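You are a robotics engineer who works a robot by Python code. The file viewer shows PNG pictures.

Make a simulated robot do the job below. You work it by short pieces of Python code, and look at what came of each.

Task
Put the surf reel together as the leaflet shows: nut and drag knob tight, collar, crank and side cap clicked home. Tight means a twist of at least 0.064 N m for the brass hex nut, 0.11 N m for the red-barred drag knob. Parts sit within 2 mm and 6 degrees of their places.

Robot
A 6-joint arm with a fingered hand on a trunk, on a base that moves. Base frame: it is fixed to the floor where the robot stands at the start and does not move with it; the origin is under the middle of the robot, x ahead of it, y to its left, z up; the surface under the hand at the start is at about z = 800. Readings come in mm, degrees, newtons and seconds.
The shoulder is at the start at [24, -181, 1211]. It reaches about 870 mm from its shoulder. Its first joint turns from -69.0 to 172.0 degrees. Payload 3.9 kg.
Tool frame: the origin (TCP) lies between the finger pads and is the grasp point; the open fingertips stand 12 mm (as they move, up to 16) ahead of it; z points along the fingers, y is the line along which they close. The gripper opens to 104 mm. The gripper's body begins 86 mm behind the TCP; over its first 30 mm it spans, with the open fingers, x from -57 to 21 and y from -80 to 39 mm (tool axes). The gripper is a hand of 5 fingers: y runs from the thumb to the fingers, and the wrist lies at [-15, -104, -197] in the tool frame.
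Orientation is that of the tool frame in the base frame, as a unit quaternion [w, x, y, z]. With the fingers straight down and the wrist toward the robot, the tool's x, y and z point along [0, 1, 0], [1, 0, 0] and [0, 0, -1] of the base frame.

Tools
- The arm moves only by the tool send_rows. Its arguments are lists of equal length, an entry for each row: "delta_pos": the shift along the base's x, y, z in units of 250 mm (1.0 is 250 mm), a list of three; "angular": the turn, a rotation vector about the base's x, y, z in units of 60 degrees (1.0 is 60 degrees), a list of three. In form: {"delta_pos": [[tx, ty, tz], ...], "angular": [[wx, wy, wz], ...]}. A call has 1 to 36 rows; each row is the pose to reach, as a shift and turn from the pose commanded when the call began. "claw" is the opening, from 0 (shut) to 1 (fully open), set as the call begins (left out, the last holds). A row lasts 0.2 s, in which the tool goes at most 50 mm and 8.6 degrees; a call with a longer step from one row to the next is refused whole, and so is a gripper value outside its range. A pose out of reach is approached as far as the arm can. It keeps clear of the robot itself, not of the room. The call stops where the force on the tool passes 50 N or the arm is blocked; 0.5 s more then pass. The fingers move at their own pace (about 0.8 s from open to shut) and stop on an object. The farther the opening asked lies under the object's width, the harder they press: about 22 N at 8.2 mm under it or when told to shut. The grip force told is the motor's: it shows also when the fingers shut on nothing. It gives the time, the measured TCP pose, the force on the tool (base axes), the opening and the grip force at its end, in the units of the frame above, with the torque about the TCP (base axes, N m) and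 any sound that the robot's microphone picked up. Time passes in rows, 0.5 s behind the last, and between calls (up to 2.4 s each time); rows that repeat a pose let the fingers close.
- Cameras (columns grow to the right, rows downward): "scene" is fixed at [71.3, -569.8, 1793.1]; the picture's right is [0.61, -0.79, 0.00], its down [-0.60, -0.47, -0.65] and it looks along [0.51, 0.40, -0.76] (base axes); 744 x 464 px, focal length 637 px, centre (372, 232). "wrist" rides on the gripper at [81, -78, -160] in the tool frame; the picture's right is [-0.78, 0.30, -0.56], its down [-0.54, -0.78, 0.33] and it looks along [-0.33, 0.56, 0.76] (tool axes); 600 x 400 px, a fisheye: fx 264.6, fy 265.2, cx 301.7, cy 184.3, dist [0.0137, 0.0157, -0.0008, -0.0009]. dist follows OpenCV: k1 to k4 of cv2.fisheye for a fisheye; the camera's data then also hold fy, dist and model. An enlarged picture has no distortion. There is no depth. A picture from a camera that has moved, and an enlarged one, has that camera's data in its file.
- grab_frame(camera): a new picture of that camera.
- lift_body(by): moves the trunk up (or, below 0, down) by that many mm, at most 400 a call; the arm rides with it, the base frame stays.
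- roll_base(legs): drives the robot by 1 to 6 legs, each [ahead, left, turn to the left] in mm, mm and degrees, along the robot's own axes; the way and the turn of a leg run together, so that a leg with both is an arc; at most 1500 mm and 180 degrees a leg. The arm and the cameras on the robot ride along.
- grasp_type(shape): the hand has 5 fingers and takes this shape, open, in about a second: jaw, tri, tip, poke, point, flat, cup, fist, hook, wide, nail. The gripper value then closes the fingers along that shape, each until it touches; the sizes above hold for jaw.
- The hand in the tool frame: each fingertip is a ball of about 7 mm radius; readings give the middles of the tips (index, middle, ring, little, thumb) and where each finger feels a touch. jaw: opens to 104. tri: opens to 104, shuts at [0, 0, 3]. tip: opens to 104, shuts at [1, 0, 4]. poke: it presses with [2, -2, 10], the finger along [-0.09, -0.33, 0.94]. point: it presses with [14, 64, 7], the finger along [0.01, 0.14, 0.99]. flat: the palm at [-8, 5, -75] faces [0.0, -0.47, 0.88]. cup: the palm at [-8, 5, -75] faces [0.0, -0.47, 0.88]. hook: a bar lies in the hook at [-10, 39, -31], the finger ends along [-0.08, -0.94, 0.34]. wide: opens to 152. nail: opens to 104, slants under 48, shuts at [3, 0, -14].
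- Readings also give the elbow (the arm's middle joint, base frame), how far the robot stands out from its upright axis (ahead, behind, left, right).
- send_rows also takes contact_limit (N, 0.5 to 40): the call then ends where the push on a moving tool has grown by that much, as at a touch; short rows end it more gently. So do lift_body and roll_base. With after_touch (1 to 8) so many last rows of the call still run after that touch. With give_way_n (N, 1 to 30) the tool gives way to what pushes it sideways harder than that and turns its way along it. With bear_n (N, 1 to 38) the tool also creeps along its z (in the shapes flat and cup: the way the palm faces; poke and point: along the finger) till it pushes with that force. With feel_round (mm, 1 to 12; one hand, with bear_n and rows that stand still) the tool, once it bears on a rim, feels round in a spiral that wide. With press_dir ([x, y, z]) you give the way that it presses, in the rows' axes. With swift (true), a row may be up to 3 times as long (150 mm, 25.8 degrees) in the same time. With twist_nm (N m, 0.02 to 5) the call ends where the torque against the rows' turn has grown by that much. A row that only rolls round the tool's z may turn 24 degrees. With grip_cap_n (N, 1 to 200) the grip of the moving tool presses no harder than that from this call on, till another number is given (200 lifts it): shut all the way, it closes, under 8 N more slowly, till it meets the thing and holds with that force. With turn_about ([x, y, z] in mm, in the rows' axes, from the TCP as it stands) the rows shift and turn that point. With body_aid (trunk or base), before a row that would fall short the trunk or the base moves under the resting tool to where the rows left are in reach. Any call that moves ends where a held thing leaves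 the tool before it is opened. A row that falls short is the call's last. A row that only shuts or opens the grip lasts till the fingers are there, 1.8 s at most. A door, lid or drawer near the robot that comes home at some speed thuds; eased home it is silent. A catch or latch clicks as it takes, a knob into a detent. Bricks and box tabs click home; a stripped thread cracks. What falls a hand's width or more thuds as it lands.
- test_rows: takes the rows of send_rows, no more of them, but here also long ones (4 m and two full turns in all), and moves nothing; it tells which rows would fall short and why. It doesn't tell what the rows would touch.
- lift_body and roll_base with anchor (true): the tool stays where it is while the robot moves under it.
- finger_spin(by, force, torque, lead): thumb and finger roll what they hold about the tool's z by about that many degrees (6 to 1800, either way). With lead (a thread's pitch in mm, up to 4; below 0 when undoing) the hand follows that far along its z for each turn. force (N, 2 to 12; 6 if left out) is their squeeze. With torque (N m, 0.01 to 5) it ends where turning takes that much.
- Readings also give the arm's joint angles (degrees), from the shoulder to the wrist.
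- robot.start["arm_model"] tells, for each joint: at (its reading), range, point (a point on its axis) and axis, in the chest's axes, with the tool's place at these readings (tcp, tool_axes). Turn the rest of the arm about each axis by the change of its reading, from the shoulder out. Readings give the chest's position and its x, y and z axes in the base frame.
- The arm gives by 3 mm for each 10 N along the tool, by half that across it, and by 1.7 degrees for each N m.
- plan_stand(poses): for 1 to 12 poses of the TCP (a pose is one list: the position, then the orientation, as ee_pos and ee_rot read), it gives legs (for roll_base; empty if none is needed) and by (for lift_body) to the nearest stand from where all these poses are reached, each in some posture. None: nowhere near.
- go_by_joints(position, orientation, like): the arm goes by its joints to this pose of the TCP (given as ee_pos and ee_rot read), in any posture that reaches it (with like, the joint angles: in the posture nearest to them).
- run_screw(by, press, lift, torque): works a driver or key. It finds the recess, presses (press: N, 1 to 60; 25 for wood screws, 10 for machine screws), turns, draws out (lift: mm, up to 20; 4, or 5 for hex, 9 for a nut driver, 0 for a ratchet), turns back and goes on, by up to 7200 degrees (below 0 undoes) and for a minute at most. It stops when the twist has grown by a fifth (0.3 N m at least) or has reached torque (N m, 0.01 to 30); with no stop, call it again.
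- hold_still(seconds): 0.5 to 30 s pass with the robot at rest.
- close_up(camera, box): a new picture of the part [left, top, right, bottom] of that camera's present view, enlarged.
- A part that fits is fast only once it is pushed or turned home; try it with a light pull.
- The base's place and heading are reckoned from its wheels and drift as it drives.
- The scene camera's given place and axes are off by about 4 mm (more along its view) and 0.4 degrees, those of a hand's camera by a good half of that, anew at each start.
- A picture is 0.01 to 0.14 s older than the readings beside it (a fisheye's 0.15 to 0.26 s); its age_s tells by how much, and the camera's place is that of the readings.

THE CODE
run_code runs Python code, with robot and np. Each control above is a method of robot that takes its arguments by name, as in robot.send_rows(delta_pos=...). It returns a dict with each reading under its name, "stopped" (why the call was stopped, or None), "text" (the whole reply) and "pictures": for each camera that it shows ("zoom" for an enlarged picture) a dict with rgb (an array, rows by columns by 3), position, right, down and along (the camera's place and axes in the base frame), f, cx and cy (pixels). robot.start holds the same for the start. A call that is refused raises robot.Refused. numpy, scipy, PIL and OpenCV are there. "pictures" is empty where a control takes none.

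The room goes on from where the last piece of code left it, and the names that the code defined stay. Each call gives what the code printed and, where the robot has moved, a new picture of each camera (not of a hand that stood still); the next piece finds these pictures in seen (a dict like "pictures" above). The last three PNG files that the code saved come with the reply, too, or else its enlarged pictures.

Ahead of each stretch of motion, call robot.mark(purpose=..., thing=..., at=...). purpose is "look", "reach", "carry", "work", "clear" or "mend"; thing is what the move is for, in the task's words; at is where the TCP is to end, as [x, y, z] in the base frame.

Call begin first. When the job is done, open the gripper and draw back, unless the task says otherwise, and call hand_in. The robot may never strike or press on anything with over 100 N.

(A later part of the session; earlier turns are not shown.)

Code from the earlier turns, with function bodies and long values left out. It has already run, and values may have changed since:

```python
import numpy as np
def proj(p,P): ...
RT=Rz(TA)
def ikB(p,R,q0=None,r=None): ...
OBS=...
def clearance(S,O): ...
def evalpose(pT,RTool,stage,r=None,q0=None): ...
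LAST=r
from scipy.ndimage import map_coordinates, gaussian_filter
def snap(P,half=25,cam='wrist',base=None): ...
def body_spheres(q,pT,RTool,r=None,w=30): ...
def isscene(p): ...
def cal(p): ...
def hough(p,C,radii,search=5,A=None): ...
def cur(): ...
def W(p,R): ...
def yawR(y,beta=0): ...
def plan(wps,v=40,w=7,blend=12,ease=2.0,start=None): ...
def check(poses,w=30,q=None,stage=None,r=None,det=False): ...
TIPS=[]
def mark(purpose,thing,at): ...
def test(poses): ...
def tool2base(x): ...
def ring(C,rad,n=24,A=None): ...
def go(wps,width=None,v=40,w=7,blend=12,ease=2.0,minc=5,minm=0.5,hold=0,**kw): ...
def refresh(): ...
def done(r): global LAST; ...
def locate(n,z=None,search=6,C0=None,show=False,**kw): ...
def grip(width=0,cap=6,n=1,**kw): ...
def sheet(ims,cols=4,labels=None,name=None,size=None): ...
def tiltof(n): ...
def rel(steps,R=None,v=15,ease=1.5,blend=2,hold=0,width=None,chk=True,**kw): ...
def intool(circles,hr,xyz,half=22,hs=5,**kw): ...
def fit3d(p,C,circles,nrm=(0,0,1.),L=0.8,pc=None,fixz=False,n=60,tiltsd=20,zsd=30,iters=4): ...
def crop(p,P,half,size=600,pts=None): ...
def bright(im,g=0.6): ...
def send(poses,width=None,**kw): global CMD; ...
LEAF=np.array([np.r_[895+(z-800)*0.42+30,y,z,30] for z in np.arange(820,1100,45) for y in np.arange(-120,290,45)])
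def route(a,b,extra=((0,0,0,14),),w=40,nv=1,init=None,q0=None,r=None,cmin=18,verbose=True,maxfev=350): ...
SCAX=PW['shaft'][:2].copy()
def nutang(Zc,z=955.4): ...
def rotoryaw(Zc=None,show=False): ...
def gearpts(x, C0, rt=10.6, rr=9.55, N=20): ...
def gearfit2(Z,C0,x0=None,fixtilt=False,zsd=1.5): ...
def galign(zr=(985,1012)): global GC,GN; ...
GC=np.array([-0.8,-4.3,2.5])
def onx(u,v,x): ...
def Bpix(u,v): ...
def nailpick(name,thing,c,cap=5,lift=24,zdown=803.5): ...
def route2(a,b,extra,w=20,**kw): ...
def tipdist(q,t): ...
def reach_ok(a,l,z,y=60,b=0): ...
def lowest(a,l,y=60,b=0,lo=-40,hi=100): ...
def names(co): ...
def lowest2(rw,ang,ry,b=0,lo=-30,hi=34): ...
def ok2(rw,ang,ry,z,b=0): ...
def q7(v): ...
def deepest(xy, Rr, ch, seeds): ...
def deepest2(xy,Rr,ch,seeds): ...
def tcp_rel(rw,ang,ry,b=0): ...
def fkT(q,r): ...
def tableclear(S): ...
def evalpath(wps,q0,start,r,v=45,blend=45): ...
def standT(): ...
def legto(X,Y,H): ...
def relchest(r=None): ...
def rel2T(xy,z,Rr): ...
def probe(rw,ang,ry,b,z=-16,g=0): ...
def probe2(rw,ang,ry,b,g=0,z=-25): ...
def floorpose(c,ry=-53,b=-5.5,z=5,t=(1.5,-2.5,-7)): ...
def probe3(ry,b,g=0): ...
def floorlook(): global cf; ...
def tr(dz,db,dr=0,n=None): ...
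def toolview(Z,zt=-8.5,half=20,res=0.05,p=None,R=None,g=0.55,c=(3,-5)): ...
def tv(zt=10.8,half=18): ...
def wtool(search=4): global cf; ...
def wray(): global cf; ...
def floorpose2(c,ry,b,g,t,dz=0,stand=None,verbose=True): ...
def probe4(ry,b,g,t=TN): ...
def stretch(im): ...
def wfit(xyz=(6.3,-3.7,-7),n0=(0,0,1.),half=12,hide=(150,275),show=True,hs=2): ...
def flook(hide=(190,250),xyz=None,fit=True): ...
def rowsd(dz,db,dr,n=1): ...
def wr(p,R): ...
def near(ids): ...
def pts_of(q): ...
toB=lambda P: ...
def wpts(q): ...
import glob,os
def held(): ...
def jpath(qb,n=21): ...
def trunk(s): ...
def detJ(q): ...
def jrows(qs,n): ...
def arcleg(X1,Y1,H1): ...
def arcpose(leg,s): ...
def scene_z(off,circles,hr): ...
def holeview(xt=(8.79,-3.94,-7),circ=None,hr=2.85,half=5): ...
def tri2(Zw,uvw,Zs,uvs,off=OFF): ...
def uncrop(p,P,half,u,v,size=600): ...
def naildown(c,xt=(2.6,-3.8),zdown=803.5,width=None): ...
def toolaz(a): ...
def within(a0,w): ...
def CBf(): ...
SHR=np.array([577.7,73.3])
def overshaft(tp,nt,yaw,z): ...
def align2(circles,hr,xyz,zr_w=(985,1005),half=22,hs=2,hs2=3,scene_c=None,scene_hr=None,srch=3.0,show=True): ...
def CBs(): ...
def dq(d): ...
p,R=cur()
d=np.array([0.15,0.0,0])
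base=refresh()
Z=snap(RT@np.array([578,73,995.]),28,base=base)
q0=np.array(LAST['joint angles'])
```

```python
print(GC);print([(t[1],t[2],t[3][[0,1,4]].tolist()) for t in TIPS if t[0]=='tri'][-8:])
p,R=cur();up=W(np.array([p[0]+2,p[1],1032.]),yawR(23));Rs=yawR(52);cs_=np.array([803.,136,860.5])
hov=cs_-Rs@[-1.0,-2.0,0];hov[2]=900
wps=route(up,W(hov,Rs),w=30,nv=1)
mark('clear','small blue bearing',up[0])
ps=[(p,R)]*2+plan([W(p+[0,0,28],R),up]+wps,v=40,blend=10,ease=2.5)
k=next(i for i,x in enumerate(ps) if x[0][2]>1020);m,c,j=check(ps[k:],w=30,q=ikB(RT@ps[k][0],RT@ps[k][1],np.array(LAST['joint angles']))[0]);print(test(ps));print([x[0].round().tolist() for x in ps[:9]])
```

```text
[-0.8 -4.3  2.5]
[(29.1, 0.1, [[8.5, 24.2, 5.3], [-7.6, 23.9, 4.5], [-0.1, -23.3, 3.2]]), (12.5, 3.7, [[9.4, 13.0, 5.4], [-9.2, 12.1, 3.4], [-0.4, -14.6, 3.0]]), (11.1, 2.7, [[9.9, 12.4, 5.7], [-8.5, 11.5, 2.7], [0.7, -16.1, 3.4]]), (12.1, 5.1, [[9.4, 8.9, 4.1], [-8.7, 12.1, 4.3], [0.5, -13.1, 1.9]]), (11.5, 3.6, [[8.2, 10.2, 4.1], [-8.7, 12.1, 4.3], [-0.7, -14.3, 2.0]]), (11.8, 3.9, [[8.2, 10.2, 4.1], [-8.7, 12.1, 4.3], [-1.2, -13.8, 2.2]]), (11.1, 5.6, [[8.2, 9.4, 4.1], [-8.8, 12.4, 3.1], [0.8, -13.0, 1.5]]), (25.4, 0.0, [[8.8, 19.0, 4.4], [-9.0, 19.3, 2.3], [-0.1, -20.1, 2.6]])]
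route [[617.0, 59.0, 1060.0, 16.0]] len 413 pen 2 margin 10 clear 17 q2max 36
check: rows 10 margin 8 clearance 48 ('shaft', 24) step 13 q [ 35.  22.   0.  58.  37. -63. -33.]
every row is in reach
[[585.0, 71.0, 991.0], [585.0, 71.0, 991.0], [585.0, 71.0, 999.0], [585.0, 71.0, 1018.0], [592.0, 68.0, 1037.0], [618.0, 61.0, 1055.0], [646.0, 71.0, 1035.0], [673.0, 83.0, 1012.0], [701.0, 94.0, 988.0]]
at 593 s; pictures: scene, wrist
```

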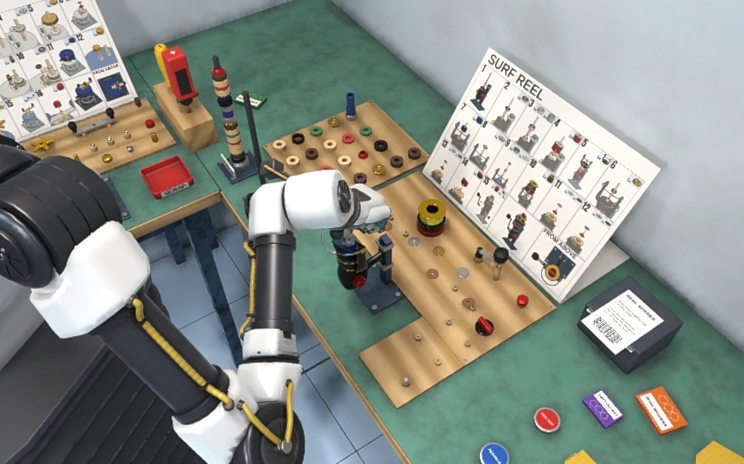

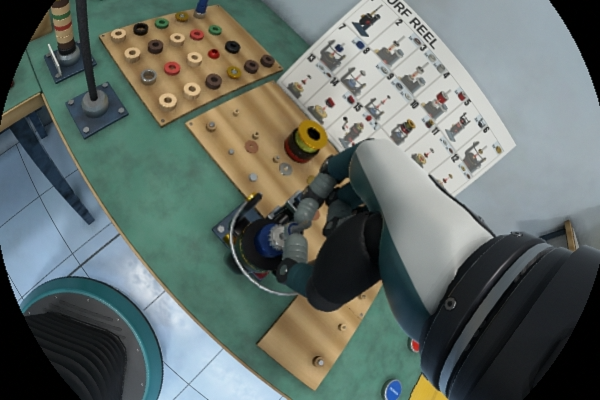

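```python
r=send(ps[:5],24)
mark('reach','spool',np.r_[hov[:2],861])
p,R=cur();r=go(wps,blend=15,ease=2,hold=1)
r=done(robot.grasp_type(shape='tri'))
cs_=locate('spool',z=860.3,C0=cs_,search=7);p,R=cur();print(R.T@(cs_-p))
Zc=snap(np.r_[SCAX,985],30,'scene')
pts=np.vstack([ring(np.r_[SCAX,981.1],5.76,16),ring(np.r_[SCAX,976.1],7.95,16)])
sheet([bright(snap(RT@cs_-[0,0,20],45)['rgb'],0.8),bright(crop(Zc,np.r_[SCAX,980],22,600,pts),0.8)],2);rotoryaw()
```

```text
t 595.3 stop: None | T [ 592.8   66.7 1036.7] yaw 22.0 tilt [0.3 0.5] F [ 0.2 -0.3 -0.4] M [-0.07, -0.01, -0.01] w 24.1 g 0.1 idx [  1.8  19.6 -12.5] thb [  1.8 -20.6 -13.8]
    joints allow a turn about the tool's z of : [70.0, -20.0]
    meas-CMD [  81.9 -192.   465.4] meas-target [ 0.4 -1.6 -0.1]
check: rows 11 margin 9 clearance 50 ('shaft', 40) step 13 q [ 35.  22.   0.  58.  37. -63. -33.]
t 598.2 stop: None | T [803.8 139.4 899.2] yaw 51.7 tilt [-0.2 -0.2] F [-0.1  0.6 -0.4] M [-0.02, 0.0, -0.01] w 24.1 g 0.0 idx [  1.8  19.6 -12.5] thb [  1.8 -20.6 -13.8]
    joints allow a turn about the tool's z of : [110.0, -20.0]
    meas-CMD [  82.3 -190.8  464.6] meas-target [ 0.4  1.2 -0.8]
t 599.1 stop: None | T [803.8 139.4 899.2] yaw 51.7 tilt [-0.2 -0.2] F [ 0.3 -0.3  0.7] M [0.0, 0.01, -0.06] w 93.9 g 0.0 idx [ 8.9 58.1  2.2] thb [  1.5 -57.7   2.1]
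spool at [801.77 134.39 860.3 ] shift [-1.23 -1.61  0.  ] r 12.62 inl 1.00
[-2.8781734  -5.36102429 37.99491954]
rotor yaw from first setting 3.5 (px 51)
at 599 s; pictures: scene, wrist, i198.png
```

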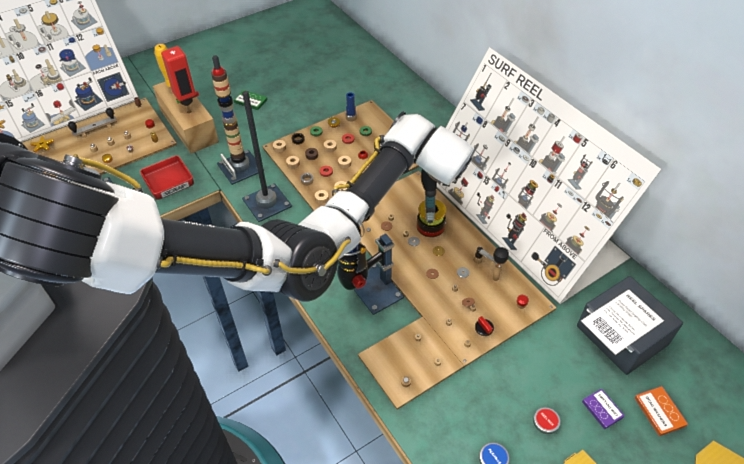

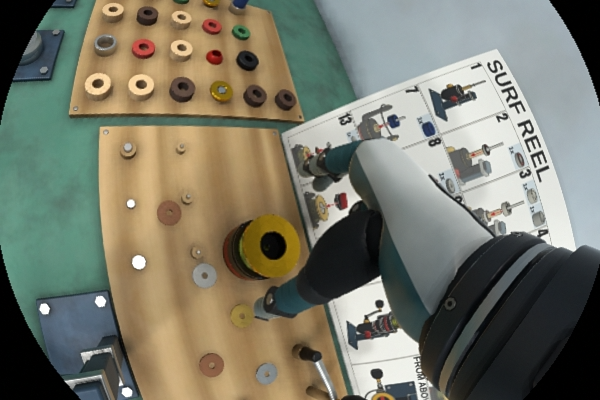

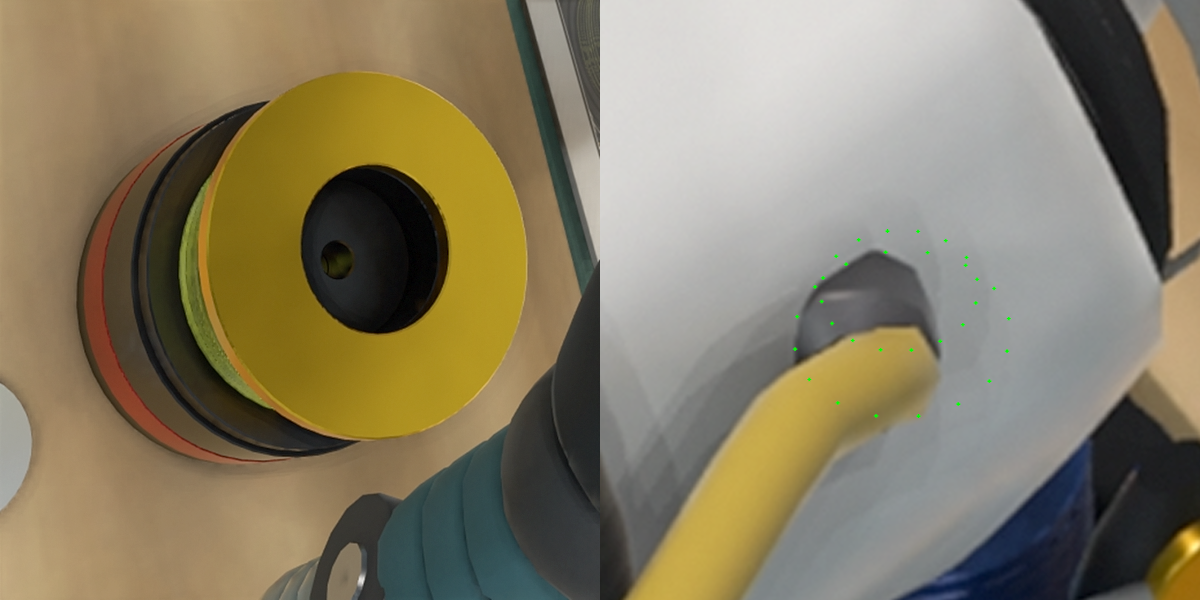

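```python
p,R=cur();e=cs_-(p+R@np.array([0.2,-3.8,0]));e[2]=0
r=rel([e+[0,0,-12],e+[0,0,861.3-p[2]]],v=10,ease=1.2,blend=2,hold=1,width=70)
cs2=locate('spool',z=860.3,C0=cs_,search=4);p,R=cur();print(R.T@(cs2-p))
sheet([bright(snap(RT@cs2,48)['rgb'],0.8)],1)
```

```text
t 600.9 stop: None | T [804.7 136.9 862.4] yaw 51.7 tilt [-0.2 -0.2] F [ 0.3 -0.9  0.3] M [-0.01, 0.02, -0.01] w 68.6 g 0.1 idx [ 9.8 41.8  4.1] thb [ -0.7 -43.6   3.3]
    joints allow a turn about the tool's z of : [100.0, -10.0]
    meas-CMD [  81.8 -190.   464.8] meas-target [ 0.4 -0.3  1.1]
spool at [804.5  134.91 860.3 ] shift [2.73 0.51 0.  ] r 12.73 inl 1.00
[-1.79565394 -2.78741008  3.15397137]
at 601 s; pictures: scene, wrist, i199.png
```

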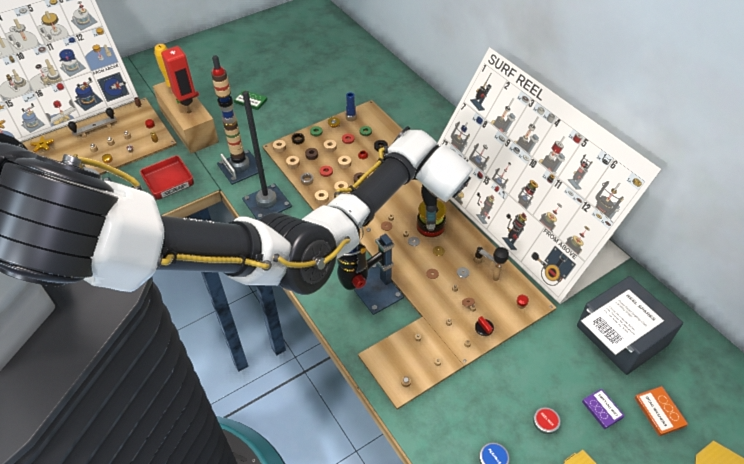

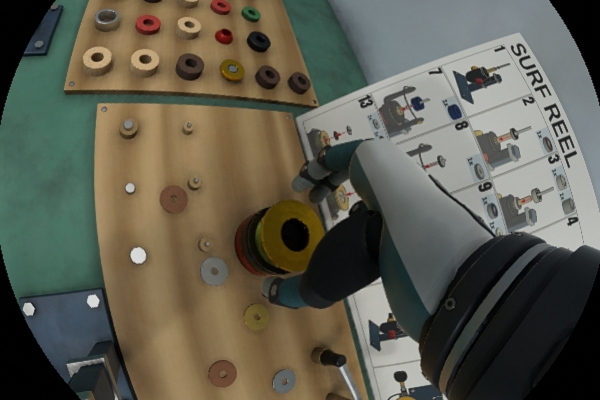

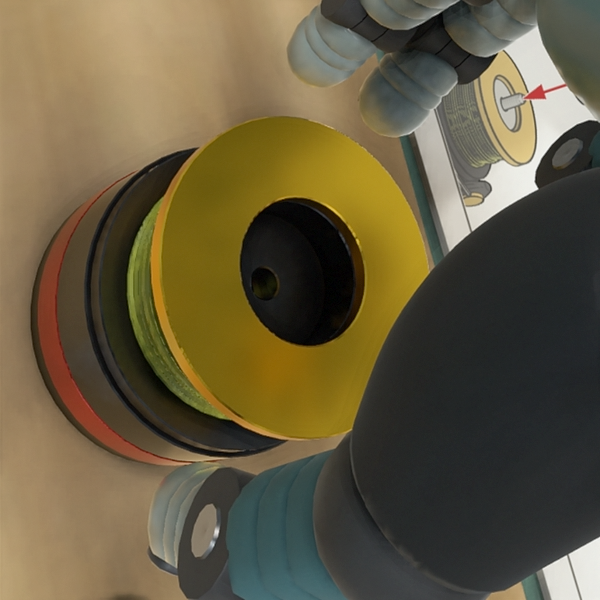

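```python
p,R=cur();e=R[:,0]*-1.6+R[:,1]*0.8;e[2]=-0.7
r=send([(p+e,R)])
r=grip(0,10,n=2);print(LAST['fingertips'],LAST.get('touch'))
mark('carry','spool',[580,73,1015])
r=rel([[0,0,28]],v=8,ease=1.2,hold=2,contact_limit=8);print(LAST['fingertips'],LAST.get('touch'))
def CSf():
    cam=toolaz(-45)
    return [(27.5,0,lambda th:~within(toolaz(-135),50)(th)),(12.7,0)]
t=intool(CSf(),[12.7,27.5],[0,-3.5,2],half=42,hs=4,zsd=0.5);print(fit3d.scale)
sheet([bright(intool.im,0.8)],1)
```

```text
t 601.4 stop: None | T [805.2 135.2 861.9] yaw 51.7 tilt [-0.2 -0.2] F [-0.7 -0.9  0.2] M [0.03, -0.03, -0.02] w 68.6 g 0.1 idx [ 9.8 41.8  4.1] thb [ -0.7 -43.6   3.3]
    joints allow a turn about the tool's z of : [100.0, -10.0]
    meas-CMD [  80.6 -191.3  465. ] meas-target [-1.4 -2.6 -0.8]
t 602.9 stop: None | T [805.  134.8 861.4] yaw 51.7 tilt [-0.2 -0.2] F [ 0.2 -0.2 -0.9] M [0.0, 0.0, 0.01] w 48.1 g 9.7 idx [ 8.4 29.7  4.5] thb [ -0.8 -32.5   3.3]
    mean force : [0.02, -0.06, -0.18]
    touch : [[6.8, 25.8, 2.5], [-9.2, 25.9, 2.2], None, None, [0.1, -27.3, 2.6]]
    joints allow a turn about the tool's z of : [100.0, -10.0]
[[8.4, 29.7, 4.5], [-9.4, 31.3, 2.7], [-24.4, -7.5, -59.2], [-35.8, -8.0, -64.5], [-0.8, -32.5, 3.3]] [[6.8, 25.8, 2.5], [-9.2, 25.9, 2.2], None, None, [0.1, -27.3, 2.6]]
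t 604.7 stop: None | T [807.4 136.4 889.5] yaw 51.7 tilt [-0.2 -0.3] F [-0.  -0.5 -1.2] M [0.0, 0.02, -0.01] w 42.6 g 10.1 idx [ 8.2 27.5  3.8] thb [  0.4 -29.4   3.4]
    mean force : [0.0, -0.05, -0.91]
    touch : [[7.2, 23.5, 1.4], [-7.7, 23.8, 3.9], None, None, [-0.8, -25.1, 2.4]]
    joints allow a turn about the tool's z of : [100.0, -20.0]
    meas-CMD [  82.8 -190.1  464.6] meas-target [2.4 1.6 0.1]
[[8.2, 27.5, 3.8], [-8.6, 28.3, 4.1], [-24.8, -5.9, -64.7], [-37.1, -6.5, -70.8], [0.4, -29.4, 3.4]] [[7.2, 23.5, 1.4], [-7.7, 23.8, 3.9], None, None, [-0.8, -25.1, 2.4]]
tool [-3.8   0.17  1.98] table [809.6  136.76 888.16] tilt [-0.  -3.8] inl 0.68
1.0251516912177456
at 605 s; pictures: scene, wrist, i200.png
```

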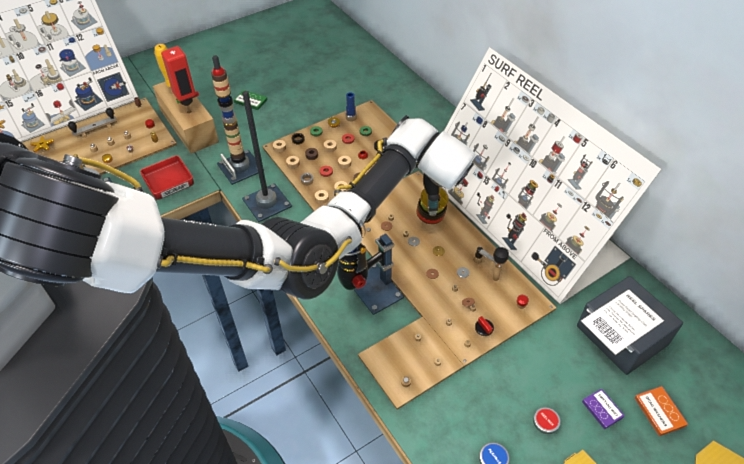

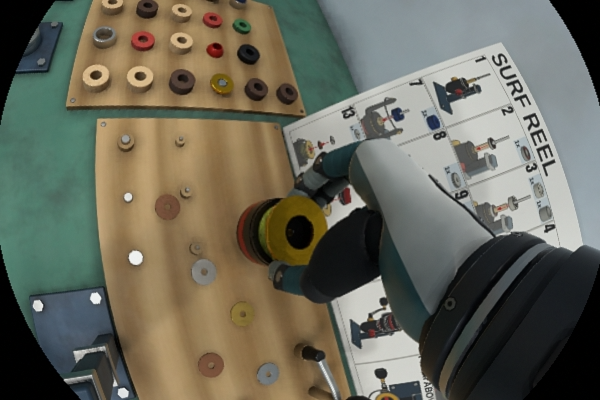

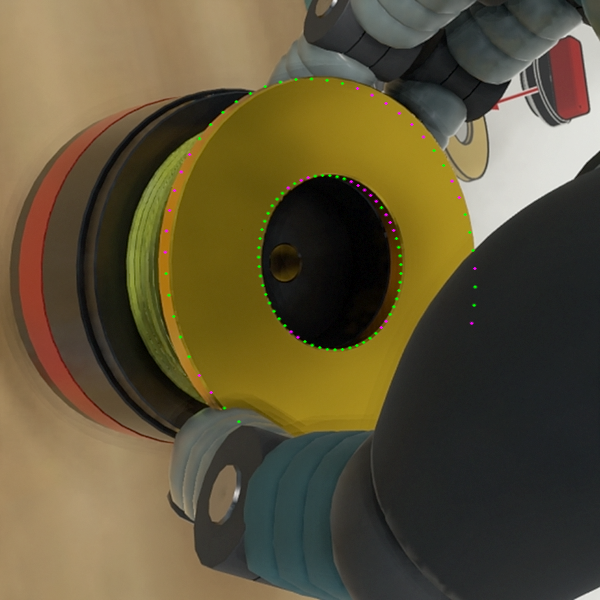

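```python
from PIL import Image
fs=sorted(glob.glob('*_zoom.png'),key=os.path.getmtime)[-14:]
for f in fs:
    im=Image.open(f);print(f,im.size,str(im.info)[:260])
```

```text
at 605 s; pictures: none, as the robot has not moved
```

```python
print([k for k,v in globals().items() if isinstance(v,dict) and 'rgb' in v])
print(len(OBS) if 'OBS' in globals() else None)
Zl=locate.p;pc=cal(Zl);C=RT@cs2
# unwrap the side of the upright spool toward the camera from the stored picture at the grasp pose
print(Zl['rgb'].shape)
SS=[v for k,v in globals().items() if isinstance(v,dict) and 'rgb' in v and isscene(v)]
ims=[]
for v in SS:
    uv=proj(cal(v),RT@np.array([806.5,136.5,835]))[0]
    if 20<uv[0]<v['rgb'].shape[1]-20 and 20<uv[1]<v['rgb'].shape[0]-20: ims.append((v['f'],v))
ims.sort(key=lambda x:-x[0]);print([round(x[0]) for x in ims])
sheet([Zl['rgb']]+[crop(x[1],RT@np.array([806.5,136.5,835]),45,600) for x in ims[:2]],3)
```

```text
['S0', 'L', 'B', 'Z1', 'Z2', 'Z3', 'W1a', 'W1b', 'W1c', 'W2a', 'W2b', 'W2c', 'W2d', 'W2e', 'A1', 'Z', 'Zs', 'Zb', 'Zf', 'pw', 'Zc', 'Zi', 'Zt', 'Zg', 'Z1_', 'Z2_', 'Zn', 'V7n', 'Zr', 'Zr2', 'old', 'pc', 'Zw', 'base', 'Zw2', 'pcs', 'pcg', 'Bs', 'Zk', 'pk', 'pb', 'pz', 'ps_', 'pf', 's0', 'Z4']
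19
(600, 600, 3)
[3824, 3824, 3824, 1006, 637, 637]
at 605 s; pictures: i201.png
```

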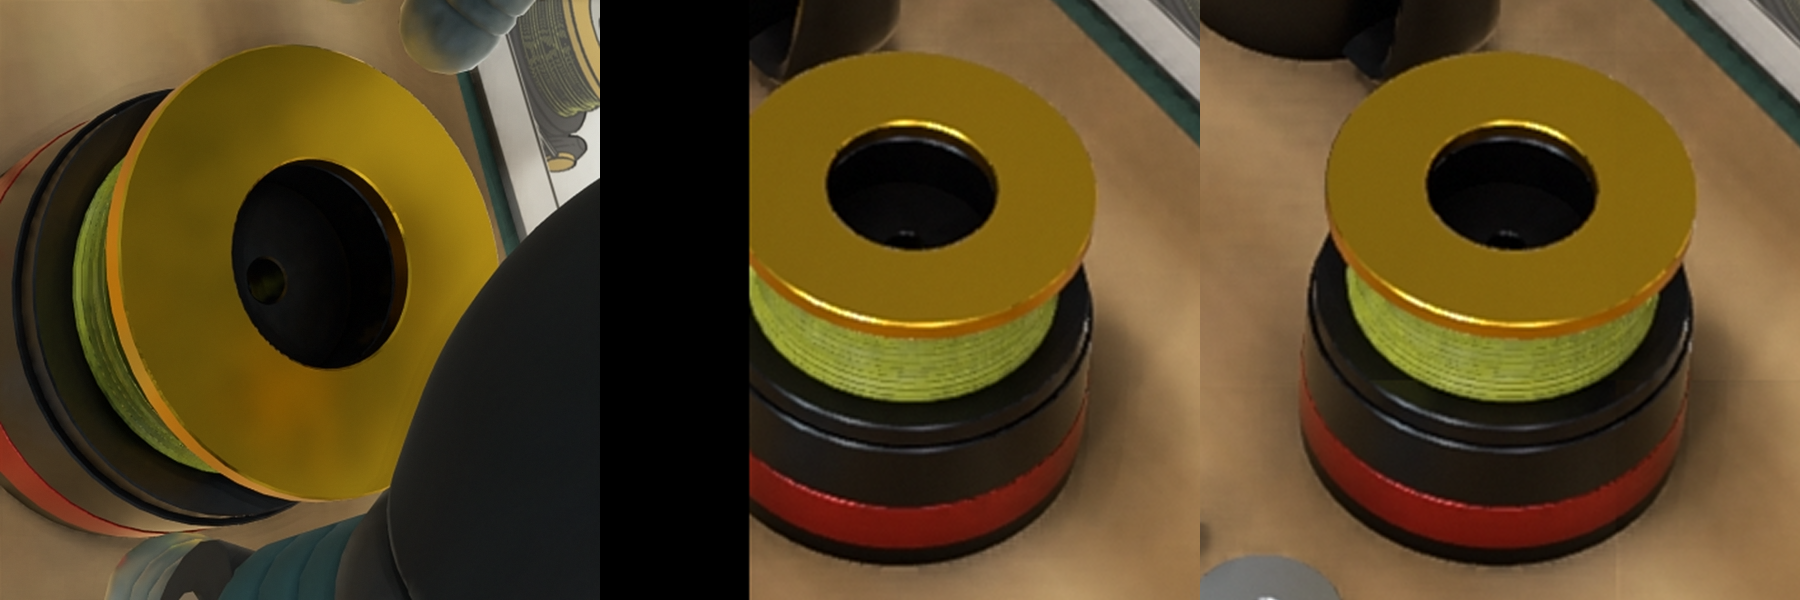

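```python
Zu=ims[1][1];pc=cal(Zu);C=RT@np.array([806.5,136.5,860.5])
C1,n1,inl,o=fit3d(Zu,hough(pc,C,[12.7,27.5],3),[(27.4,0,within(45,110)),(12.7,0,within(225,90))],fixz=True,tiltsd=0.01);print(RT.T@C1,inl,fit3d.scale)
im=gaussian_filter(Zu['rgb'].astype(float),(0.7,0.7,0));az=np.degrees(np.arctan2(*(RT.T@(np.array(pc['position'])-C1))[[1,0]]))
def ringscore(r,z,wd=80):
    th=np.radians(az+np.linspace(-wd,wd,60));out_=[]
    for dz in (-0.35,0.35):
        P=C1+(np.c_[r*np.cos(th),r*np.sin(th),np.full(60,z+dz)])@RT.T;uv=proj(pc,P)-.5
        out_.append(np.stack([map_coordinates(im[...,k],[uv[:,1],uv[:,0]],order=1) for k in range(3)],1))
    return np.sqrt(np.linalg.norm(out_[0]-out_[1],axis=1)).mean()
for nm,r0,z0,wd in [('flange bottom',27.5,-3,70),('line bottom',23.7,-22,70),('red top',29.5,-42,80),('red bottom',29.5,-50,80),('bottom',29.5,-53,80)]:
    best=max((ringscore(r,z,wd),r,z) for r in np.arange(r0-1.5,r0+1.6,0.25) for z in np.arange(z0-2.4,z0+2.5,0.2));print(nm,np.round(best,2))
```

```text
[806.56731383 136.30908501 860.5       ] 0.9848484848484849 0.9961097998297761
flange bottom [ 6.14 27.25 -0.8 ]
line bottom [  8.64  22.95 -22.2 ]
red top [  4.98  28.5  -39.8 ]
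red bottom [  6.56  29.25 -52.4 ]
bottom [  6.68  28.75 -53.2 ]
at 605 s; pictures: none, as the robot has not moved
```

```python
def CSf():
    cam=toolaz(-45)
    return [(27.4,0,lambda th:~within(toolaz(-135),62)(th)&~within(cam,55)(th)),(12.7,0,within(cam,85)),(12.7,0,within(cam,60)),(29.5,-40.8,within(toolaz(-30),42)),(29.5,-49.4,within(toolaz(-30),40)),(22.95,-22.2,within(toolaz(-30),35))]
def spoolfit(xyz=(-1.5,-2,-2.5),n0=None,L=1.5):
    base=refresh();p,R=cur();C=tool2base(xyz);Z=snap(C-[0,0,18],50,base=base)
    C0=hough(cal(Z),C,[12.7,27.4],4);best=None
    for n_ in ([n0] if n0 is not None else [[0,0,1],[0,-.07,1],[.06,-.04,1],[-.05,-.05,1]]):
        n_=RT@np.array(n_,float);n_/=np.linalg.norm(n_)
        c,n,inl,o=fit3d(Z,C0,CSf(),nrm=n_,L=L,n=120,iters=6)
        if best is None or inl>best[2]:best=(c,n,inl,o)
    c,n,inl,o=best;spoolfit.c=RT.T@c;spoolfit.n=RT.T@n;spoolfit.t=R.T@(RT.T@c-p);spoolfit.nt=R.T@RT.T@n;spoolfit.Z=Z
    print('spool top',spoolfit.c.round(2),'tool',spoolfit.t.round(2),'tilt',tiltof(n),'inl %.2f'%inl);return bright(o,0.75)
sheet([spoolfit()],1)
```

```text
spool top [807.71 136.5  891.28] tool [-2.49 -1.22 -1.13] tilt [-1.3 -9.4] inl 0.85
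at 605 s; pictures: i202.png
```

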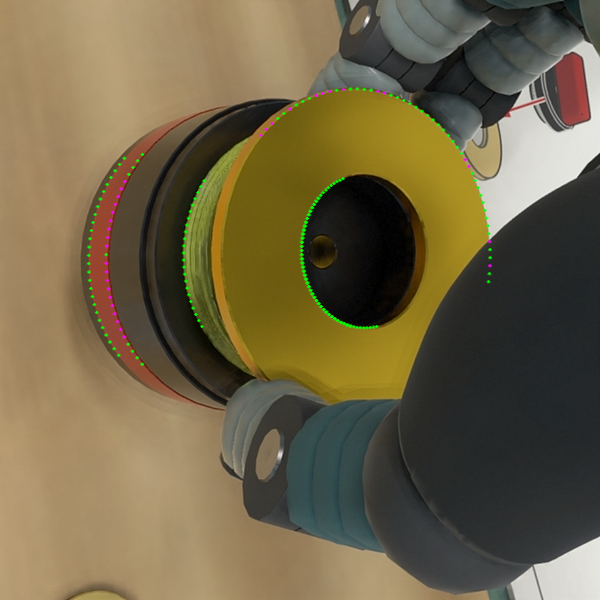

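```python
mark('mend','spool',[805,135,854.5])
p,R=cur();c=spoolfit.c;n=spoolfit.n;bot=c-n*52.5;print('bottom centre',bot,'low edge',bot[2]-29.5*np.hypot(*n[:2]))
dz=bot[2]-29.5*np.hypot(*n[:2])-808
r=send([(p+[0,0,-dz*k],R) for k in (0.3,0.65,0.9)]+[(p+[0,0,-dz-k],R) for k in (0,1.5,3)],contact_limit=3)
print(LAST['fingertips'])
sheet([spoolfit(n0=spoolfit.n)],1)
```

```text
bottom centre [808.87240466 145.10346271 839.50181289] low edge 834.6219546951409
t 606.5 stop: None | T [806.2 137.2 861.6] yaw 51.7 tilt [-0.2 -0.2] F [-0.4  0.4  1.7] M [-0.04, 0.02, -0.05] w 42.6 g 9.7 idx [ 8.2 27.5  3.8] thb [  0.4 -29.4   3.4]
    touch : [[7.0, 24.1, 0.2], [-8.1, 22.7, 4.0], None, None, [-0.9, -25.1, 1.6]]
    joints allow a turn about the tool's z of : [100.0, -10.0]
    meas-CMD [  81.6 -189.3  466.3] meas-target [-0.3 -1.7  1.1]
[[8.2, 27.5, 3.8], [-8.6, 28.3, 4.1], [-24.8, -5.9, -64.7], [-37.1, -6.5, -70.8], [0.4, -29.4, 3.4]]
spool top [805.21 135.95 860.83] tool [-2.5  -1.19 -1.01] tilt [-1.2 -9.6] inl 0.85
at 607 s; pictures: scene, wrist, i203.png
```

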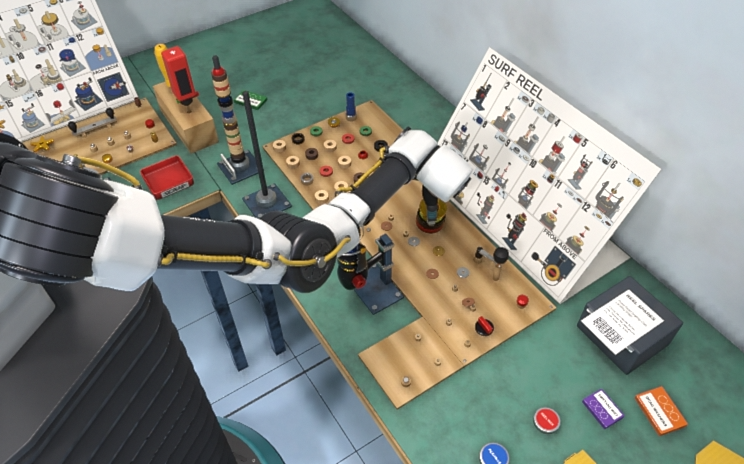

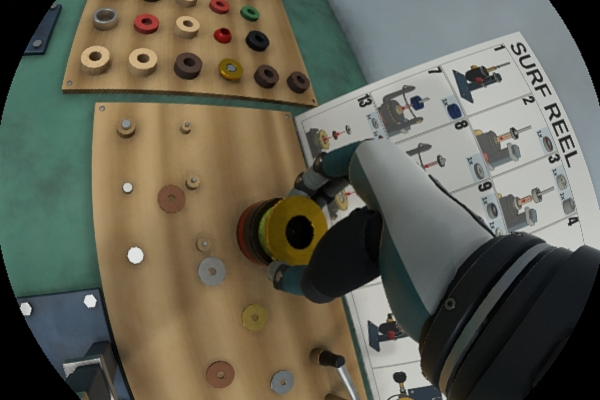

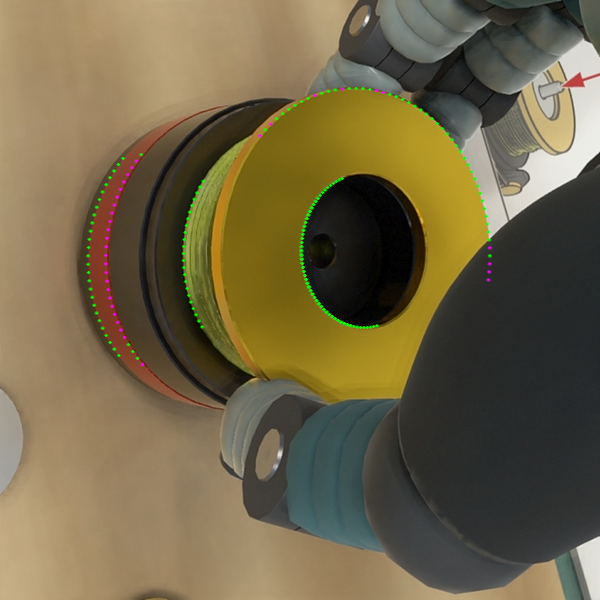

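```python
p,R=cur();bot=spoolfit.c-spoolfit.n*52.5;e=bot-(p+R@np.array([0.2,-3.8,0]));e[2]=-3;print(e)
r=send([(p,R),(p+e*0.5,R),(p+e,R),(p+e,R)],80)
cs2=locate('spool',z=860.3,C0=bot,search=6);p,R=cur();print(R.T@(cs2-p))
sheet([spoolfit(xyz=R.T@(cs2-p),n0=[0,0,1])],1)
```

```text
[ 4.87694964  9.14895568 -3.        ]
t 608.5 stop: None | T [810.8 146.3 857.4] yaw 51.7 tilt [-0.2 -0.2] F [ 0.1  0.1 -0.3] M [0.0, -0.01, -0.02] w 80.4 g 0.1 idx [ 9.  46.9  4.2] thb [  0.1 -47.5   2.9]
    joints allow a turn about the tool's z of : [90.0, -10.0]
    meas-CMD [  81.3 -189.5  465.1] meas-target [ 1.9 -1.3  0.6]
spool at [806.66 140.46 860.3 ] shift [ 0.3  -4.27  0.  ] r 12.63 inl 1.00
[-1.37152013 -7.06382788 -3.23912498]
spool top [807.69 140.52 858.86] tool [-2.14 -6.36 -1.8 ] tilt [-0.6 -0.2] inl 0.89
at 608 s; pictures: scene, wrist, i204.png
```

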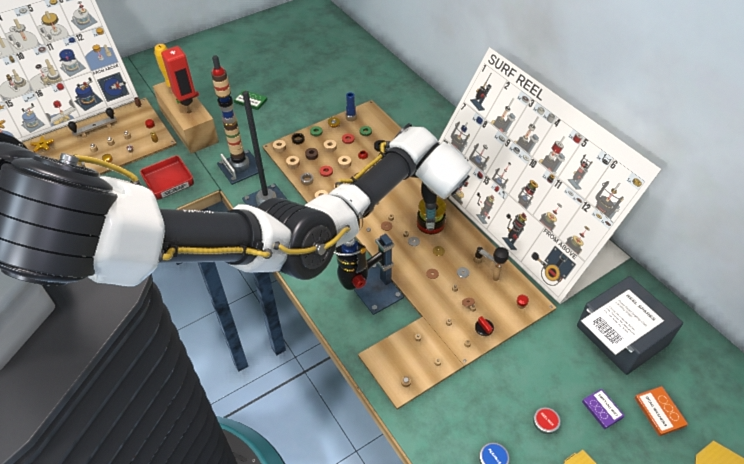

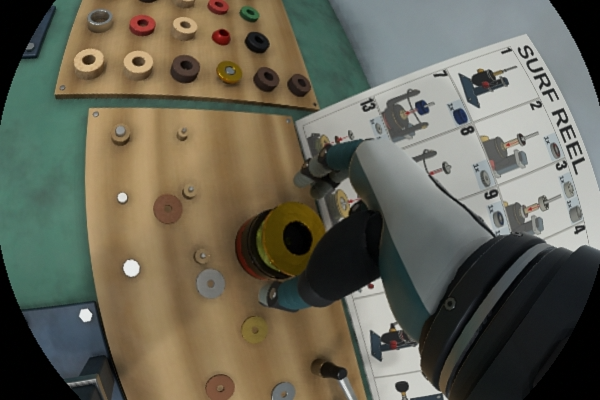

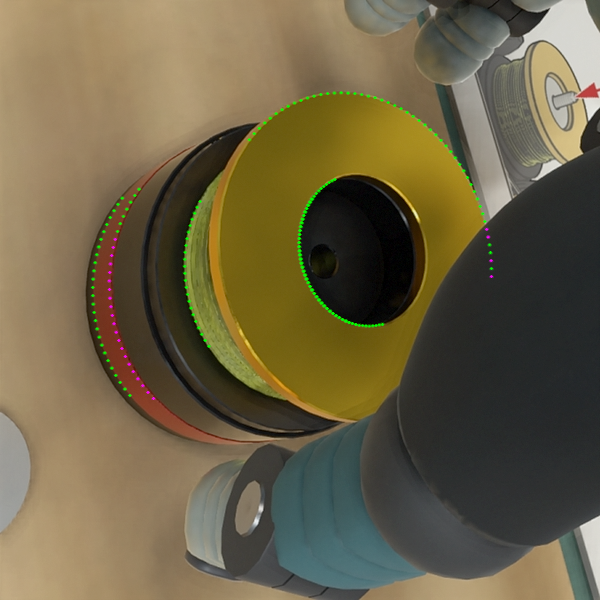

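```python
p,R=cur();e=R[:,0]*-1.9+R[:,1]*-2.9;e[2]=-3.4
r=send([(p+e*0.6,R),(p+e,R)],64)
r=grip(0,8,n=2);print(LAST['fingertips'],LAST.get('touch'))
mark('carry','spool',[580,73,1008])
r=rel([[0,0,28]],v=8,ease=1.2,hold=1);print(LAST['fingertips'],LAST.get('touch'))
sheet([spoolfit(xyz=(0,-3.8,-5.5),n0=[0,0,1])],1)
```

```text
t 609.4 stop: None | T [811.7 141.6 853.1] yaw 51.7 tilt [-0.2 -0.2] F [ 0.1 -0.7 -0.6] M [0.0, 0.0, 0.03] w 66.2 g 1.3 idx [ 9.4 38.5  3.7] thb [ -1.2 -42.2   2.5]
    joints allow a turn about the tool's z of : [90.0, -10.0]
    meas-CMD [  82.5 -190.7  464.2] meas-target [ 2.  -1.8 -0.5]
t 610.9 stop: None | T [811.6 142.  853. ] yaw 51.7 tilt [-0.2 -0.2] F [-0.4 -0.4 -0.2] M [-0.03, -0.04, -0.01] w 38.8 g 8.1 idx [ 9.1 24.7  4.2] thb [  0.4 -28.6   3.2]
    mean force : [0.13, 0.01, 0.15]
    touch : [[6.7, 24.4, -3.9], [-8.5, 19.6, 3.0], None, None, [-0.1, -26.0, -5.2]]
    joints allow a turn about the tool's z of : [90.0, -10.0]
[[9.1, 24.7, 4.2], [-8.6, 25.3, 3.4], [-25.0, -7.2, -58.5], [-36.0, -8.4, -63.8], [0.4, -28.6, 3.2]] [[6.7, 24.4, -3.9], [-8.5, 19.6, 3.0], None, None, [-0.1, -26.0, -5.2]]
t 612.4 stop: None | T [811.6 141.9 880.7] yaw 51.7 tilt [-0.2 -0.2] F [-0.  -0.2 -0.6] M [-0.01, 0.03, 0.02] w 37.3 g 7.6 idx [ 8.9 23.5  3.7] thb [  0.4 -28.6   3.2]
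    touch : [[8.2, 22.5, -3.5], [-7.9, 19.5, 3.0], None, None, [-0.4, -26.6, -4.0]]
    joints allow a turn about the tool's z of : [100.0, -10.0]
    meas-CMD [  82.4 -190.4  463.8] meas-target [-0.1 -0.1 -0.3]
[[8.9, 23.5, 3.7], [-8.6, 24.0, 4.0], [-25.1, -4.7, -64.8], [-36.9, -5.0, -69.6], [0.4, -28.6, 3.2]] [[8.2, 22.5, -3.5], [-7.9, 19.5, 3.0], None, None, [-0.4, -26.6, -4.0]]
spool top [810.92 139.81 888.65] tool [-1.78 -2.9  -7.31] tilt [3.4 1.8] inl 0.86
at 612 s; pictures: scene, wrist, i205.png
```

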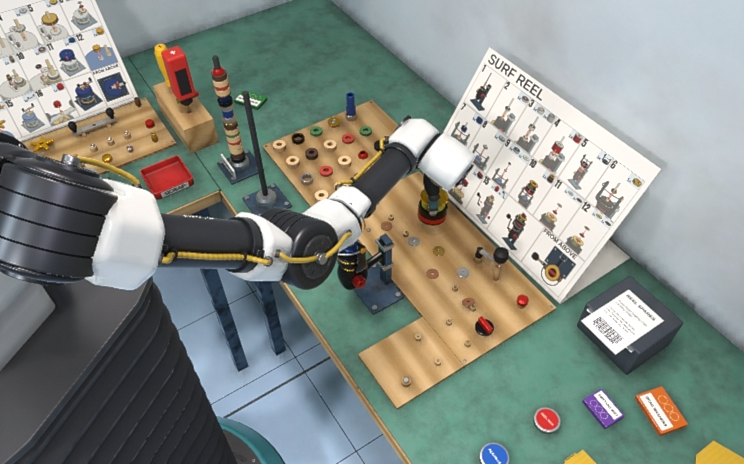

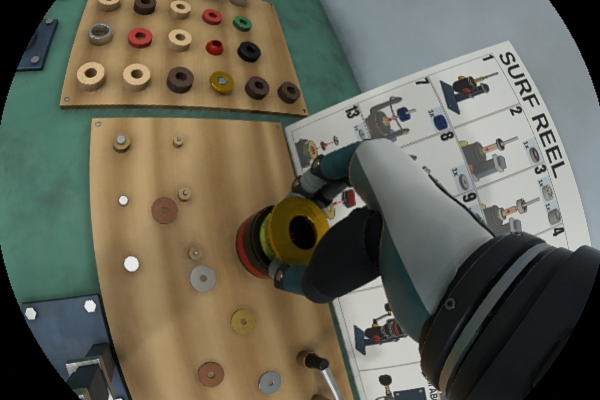

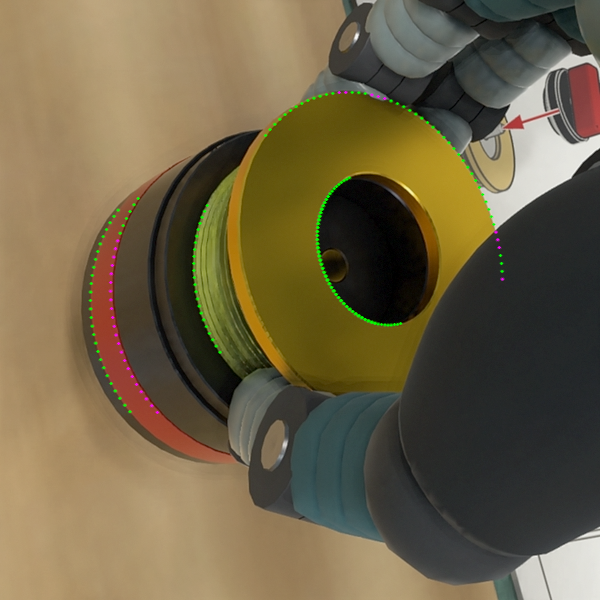

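```python
import inspect
print(cur())
```

```text
(array([811.29391871, 143.15697749, 881.32759797]), array([[-7.83501497e-01,  6.21377219e-01, -3.96947492e-03],
       [ 6.21389833e-01,  7.83488343e-01, -4.54888313e-03],
       [ 2.83464976e-04, -6.03064810e-03, -9.99981775e-01]]))
at 612 s; pictures: none, as the robot has not moved
```

```python
Zs=snap(np.r_[SCAX,990],35,'scene')
a=crop(Zs,np.r_[SCAX,988],32,700)
pts=np.vstack([ring(np.r_[SCAX,981.1],5,24),ring(np.r_[SCAX,974.6],8,24)])
b=crop(Zs,np.r_[SCAX,988],32,700,pts)
sheet([bright(a,0.8),bright(b,0.8)],2)
tp=spoolfit.t;nt=spoolfit.nt
for yaw in (10,14,18,22):
    for z in (1077,1050,1013):
        w=overshaft(tp,nt,yaw,z);print(yaw,z,w[0].round(1),evalpose(w[0],w[1],8)[:2])
```

```text
10 1077 [ 580.7   75.4 1069.8] (np.float64(5.619182944665141), np.float64(75.58949432255883))
10 1050 [ 580.7   75.4 1042.8] (np.float64(7.938469417419981), np.float64(49.91982232550268))
10 1013 [ 580.7   75.4 1005.8] (np.float64(9.82320724187273), np.float64(18.461560556704782))
14 1077 [ 580.5   75.6 1069.8] (np.float64(4.469974169486392), np.float64(75.56326462651903))
14 1050 [ 580.5   75.6 1042.8] (np.float64(6.913328855069295), np.float64(49.88305380703011))
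14 1013 [ 580.5   75.6 1005.8] (np.float64(10.922831745618481), np.float64(18.389099885064496))
18 1077 [ 580.4   75.8 1069.8] (np.float64(3.450449518723758), np.float64(75.54507512979829))
18 1050 [ 580.4   75.8 1042.8] (np.float64(6.021595299754495), np.float64(49.85754985241174))
18 1013 [ 580.4   75.8 1005.8] (np.float64(10.150331859818692), np.float64(18.338767768825583))
22 1077 [ 580.2   76.  1069.8] (np.float64(2.60156842164335), np.float64(75.53501936902208))
22 1050 [ 580.2   76.  1042.8] (np.float64(5.290358908669873), np.float64(49.84344826654641))
22 1013 [ 580.2   76.  1005.8] (np.float64(9.522384854977474), np.float64(18.310913237108743))
at 612 s; pictures: i206.png
```

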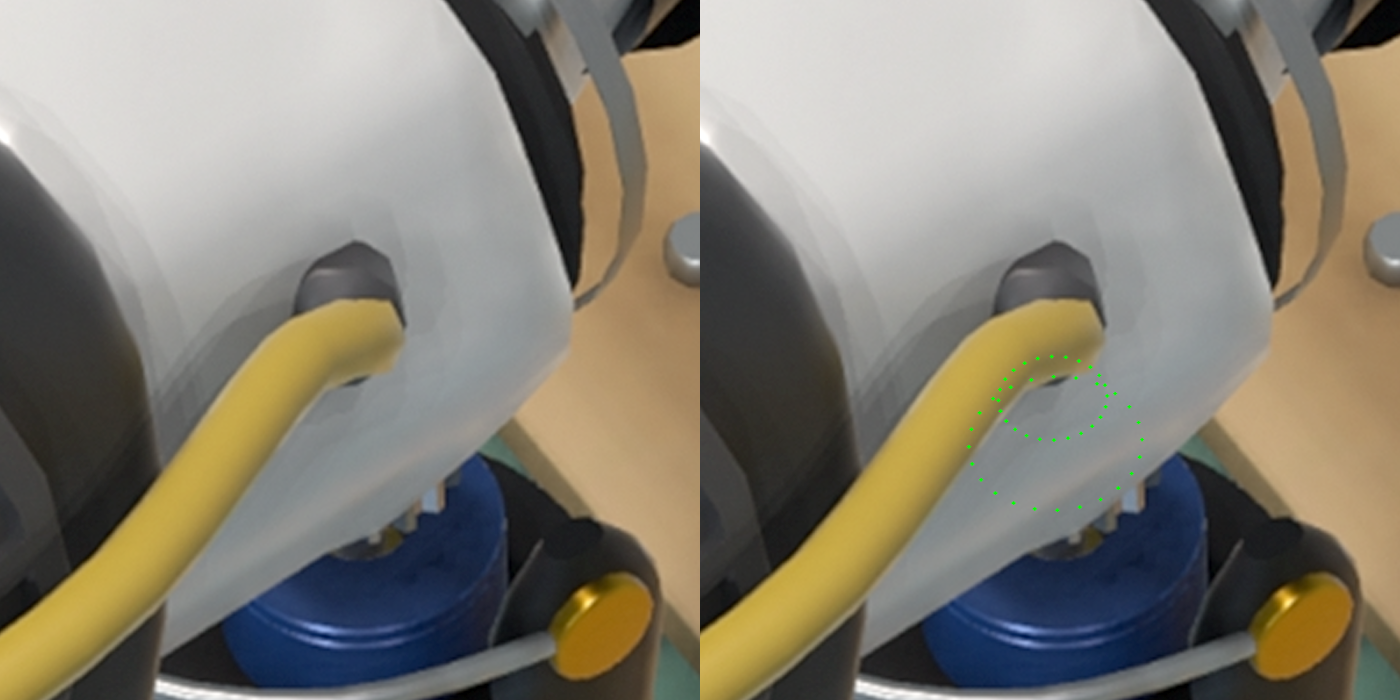

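```python
ex=[(26*np.cos(a)-2,26*np.sin(a)-3,z,6) for a in np.arange(0,6.28,0.52) for z in (20,41)]
tgt=overshaft(tp,nt,10,1078)
p,R=cur()
a=W(p+[0,0,25],R)
wps=route(a,tgt,extra=ex,w=40,nv=2,cmin=12,maxfev=500)
ps=plan([a]+wps,v=35,w=7,blend=25,ease=2)
print(len(ps),check(ps,w=40),test(ps))
for p_,R_ in ps: 
    bot=p_+R_@np.array([-2,-3,45.2]);print(p_.round(0),bot.round(0),np.hypot(*(bot[:2]-SHR)).round(0))
```

```text
route [[689.0, 129.0, 1049.0, 33.0], [614.0, 96.0, 1087.0, 15.0]] len 446 pen 4 margin 6 clear 12 q2max 24
check: rows 13 margin 6 clearance 45 ('shaft', 39) step 12 q [   2.   14.    0.  138.   -5. -105.   25.]
13 (np.float64(5.542936074722746), np.float64(45.2880279590311), np.float64(11.645412068405903)) every row is in reach
[810. 143. 889.] [809. 139. 844.] 241.0
[802. 142. 911.] [802. 138. 865.] 233.0
[785. 140. 936.] [785. 136. 891.] 216.0
[765. 138. 960.] [764. 134. 915.] 196.0
[744. 135. 984.] [744. 132. 939.] 176.0
[ 724.  133. 1008.] [723. 129. 963.] 155.0
[ 703.  130. 1032.] [702. 126. 987.] 135.0
[ 680.  124. 1051.] [ 679.  120. 1006.] 111.0
[ 656.  114. 1066.] [ 654.  111. 1021.] 85.0
[ 630.  103. 1077.] [ 628.   99. 1032.] 57.0
[ 605.   90. 1079.] [ 604.   87. 1033.] 29.0
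[ 587.   79. 1073.] [ 586.   76. 1028.] 9.0
[ 581.   75. 1071.] [ 581.   72. 1026.] 3.0
at 612 s; pictures: scene, wrist
```

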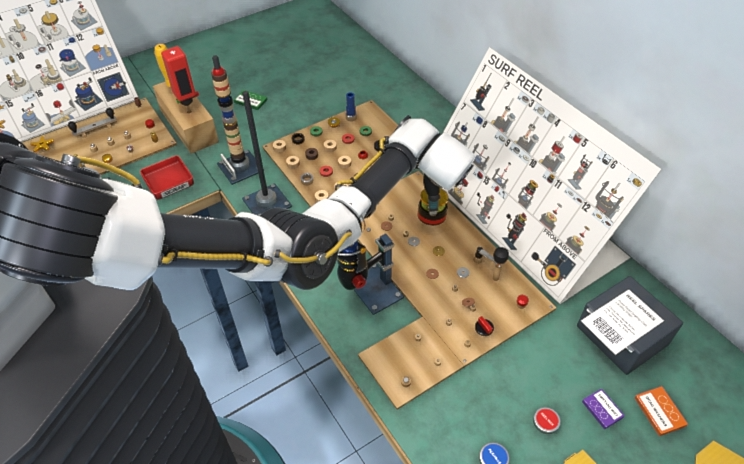

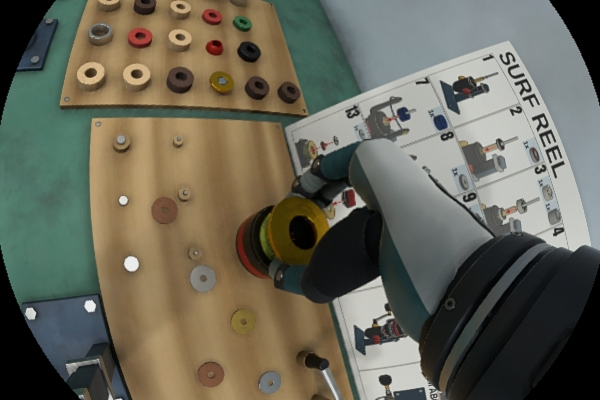

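```python
mark('carry','spool',tgt[0])
r=go([a]+wps,v=30,w=6,blend=25,ease=2.5,hold=1)
im=spoolfit(tp,n0=None)
Zs=snap(np.r_[SCAX,1005],55,'scene')
pts=np.vstack([ring(np.r_[SCAX,981.1],7,24)])
sheet([im,bright(crop(Zs,np.r_[SCAX,1010],50,600),0.8),bright(crop(Zs,np.r_[SCAX,980],20,600,pts),0.8)],3)
```

```text
check: rows 16 margin 6 clearance 45 ('shaft', 39) step 10 q [   2.   14.    0.  138.   -5. -105.   25.]
t 616.6 stop: None | T [ 581.    74.8 1070.2] yaw 10.1 tilt [ 3.3 -1.1] F [ 0.1  0.3 -0.4] M [0.03, -0.01, -0.03] w 37.0 g 7.8 idx [ 8.9 23.5  3.7] thb [  0.4 -28.6   3.2]
    touch : [[8.3, 23.1, -2.6], [-8.2, 18.6, 2.9], None, None, [-0.2, -26.0, -2.5]]
    joints allow a turn about the tool's z of : [60.0, -20.0]
    meas-CMD [  82.4 -189.7  463.8] meas-target [ 0.3 -0.6 -0.6]
spool top [ 577.57   73.54 1079.26] tool [-1.79 -2.76 -7.3 ] tilt [ 0.3 -1.3] inl 0.92
at 617 s; pictures: scene, wrist, i207.png
```

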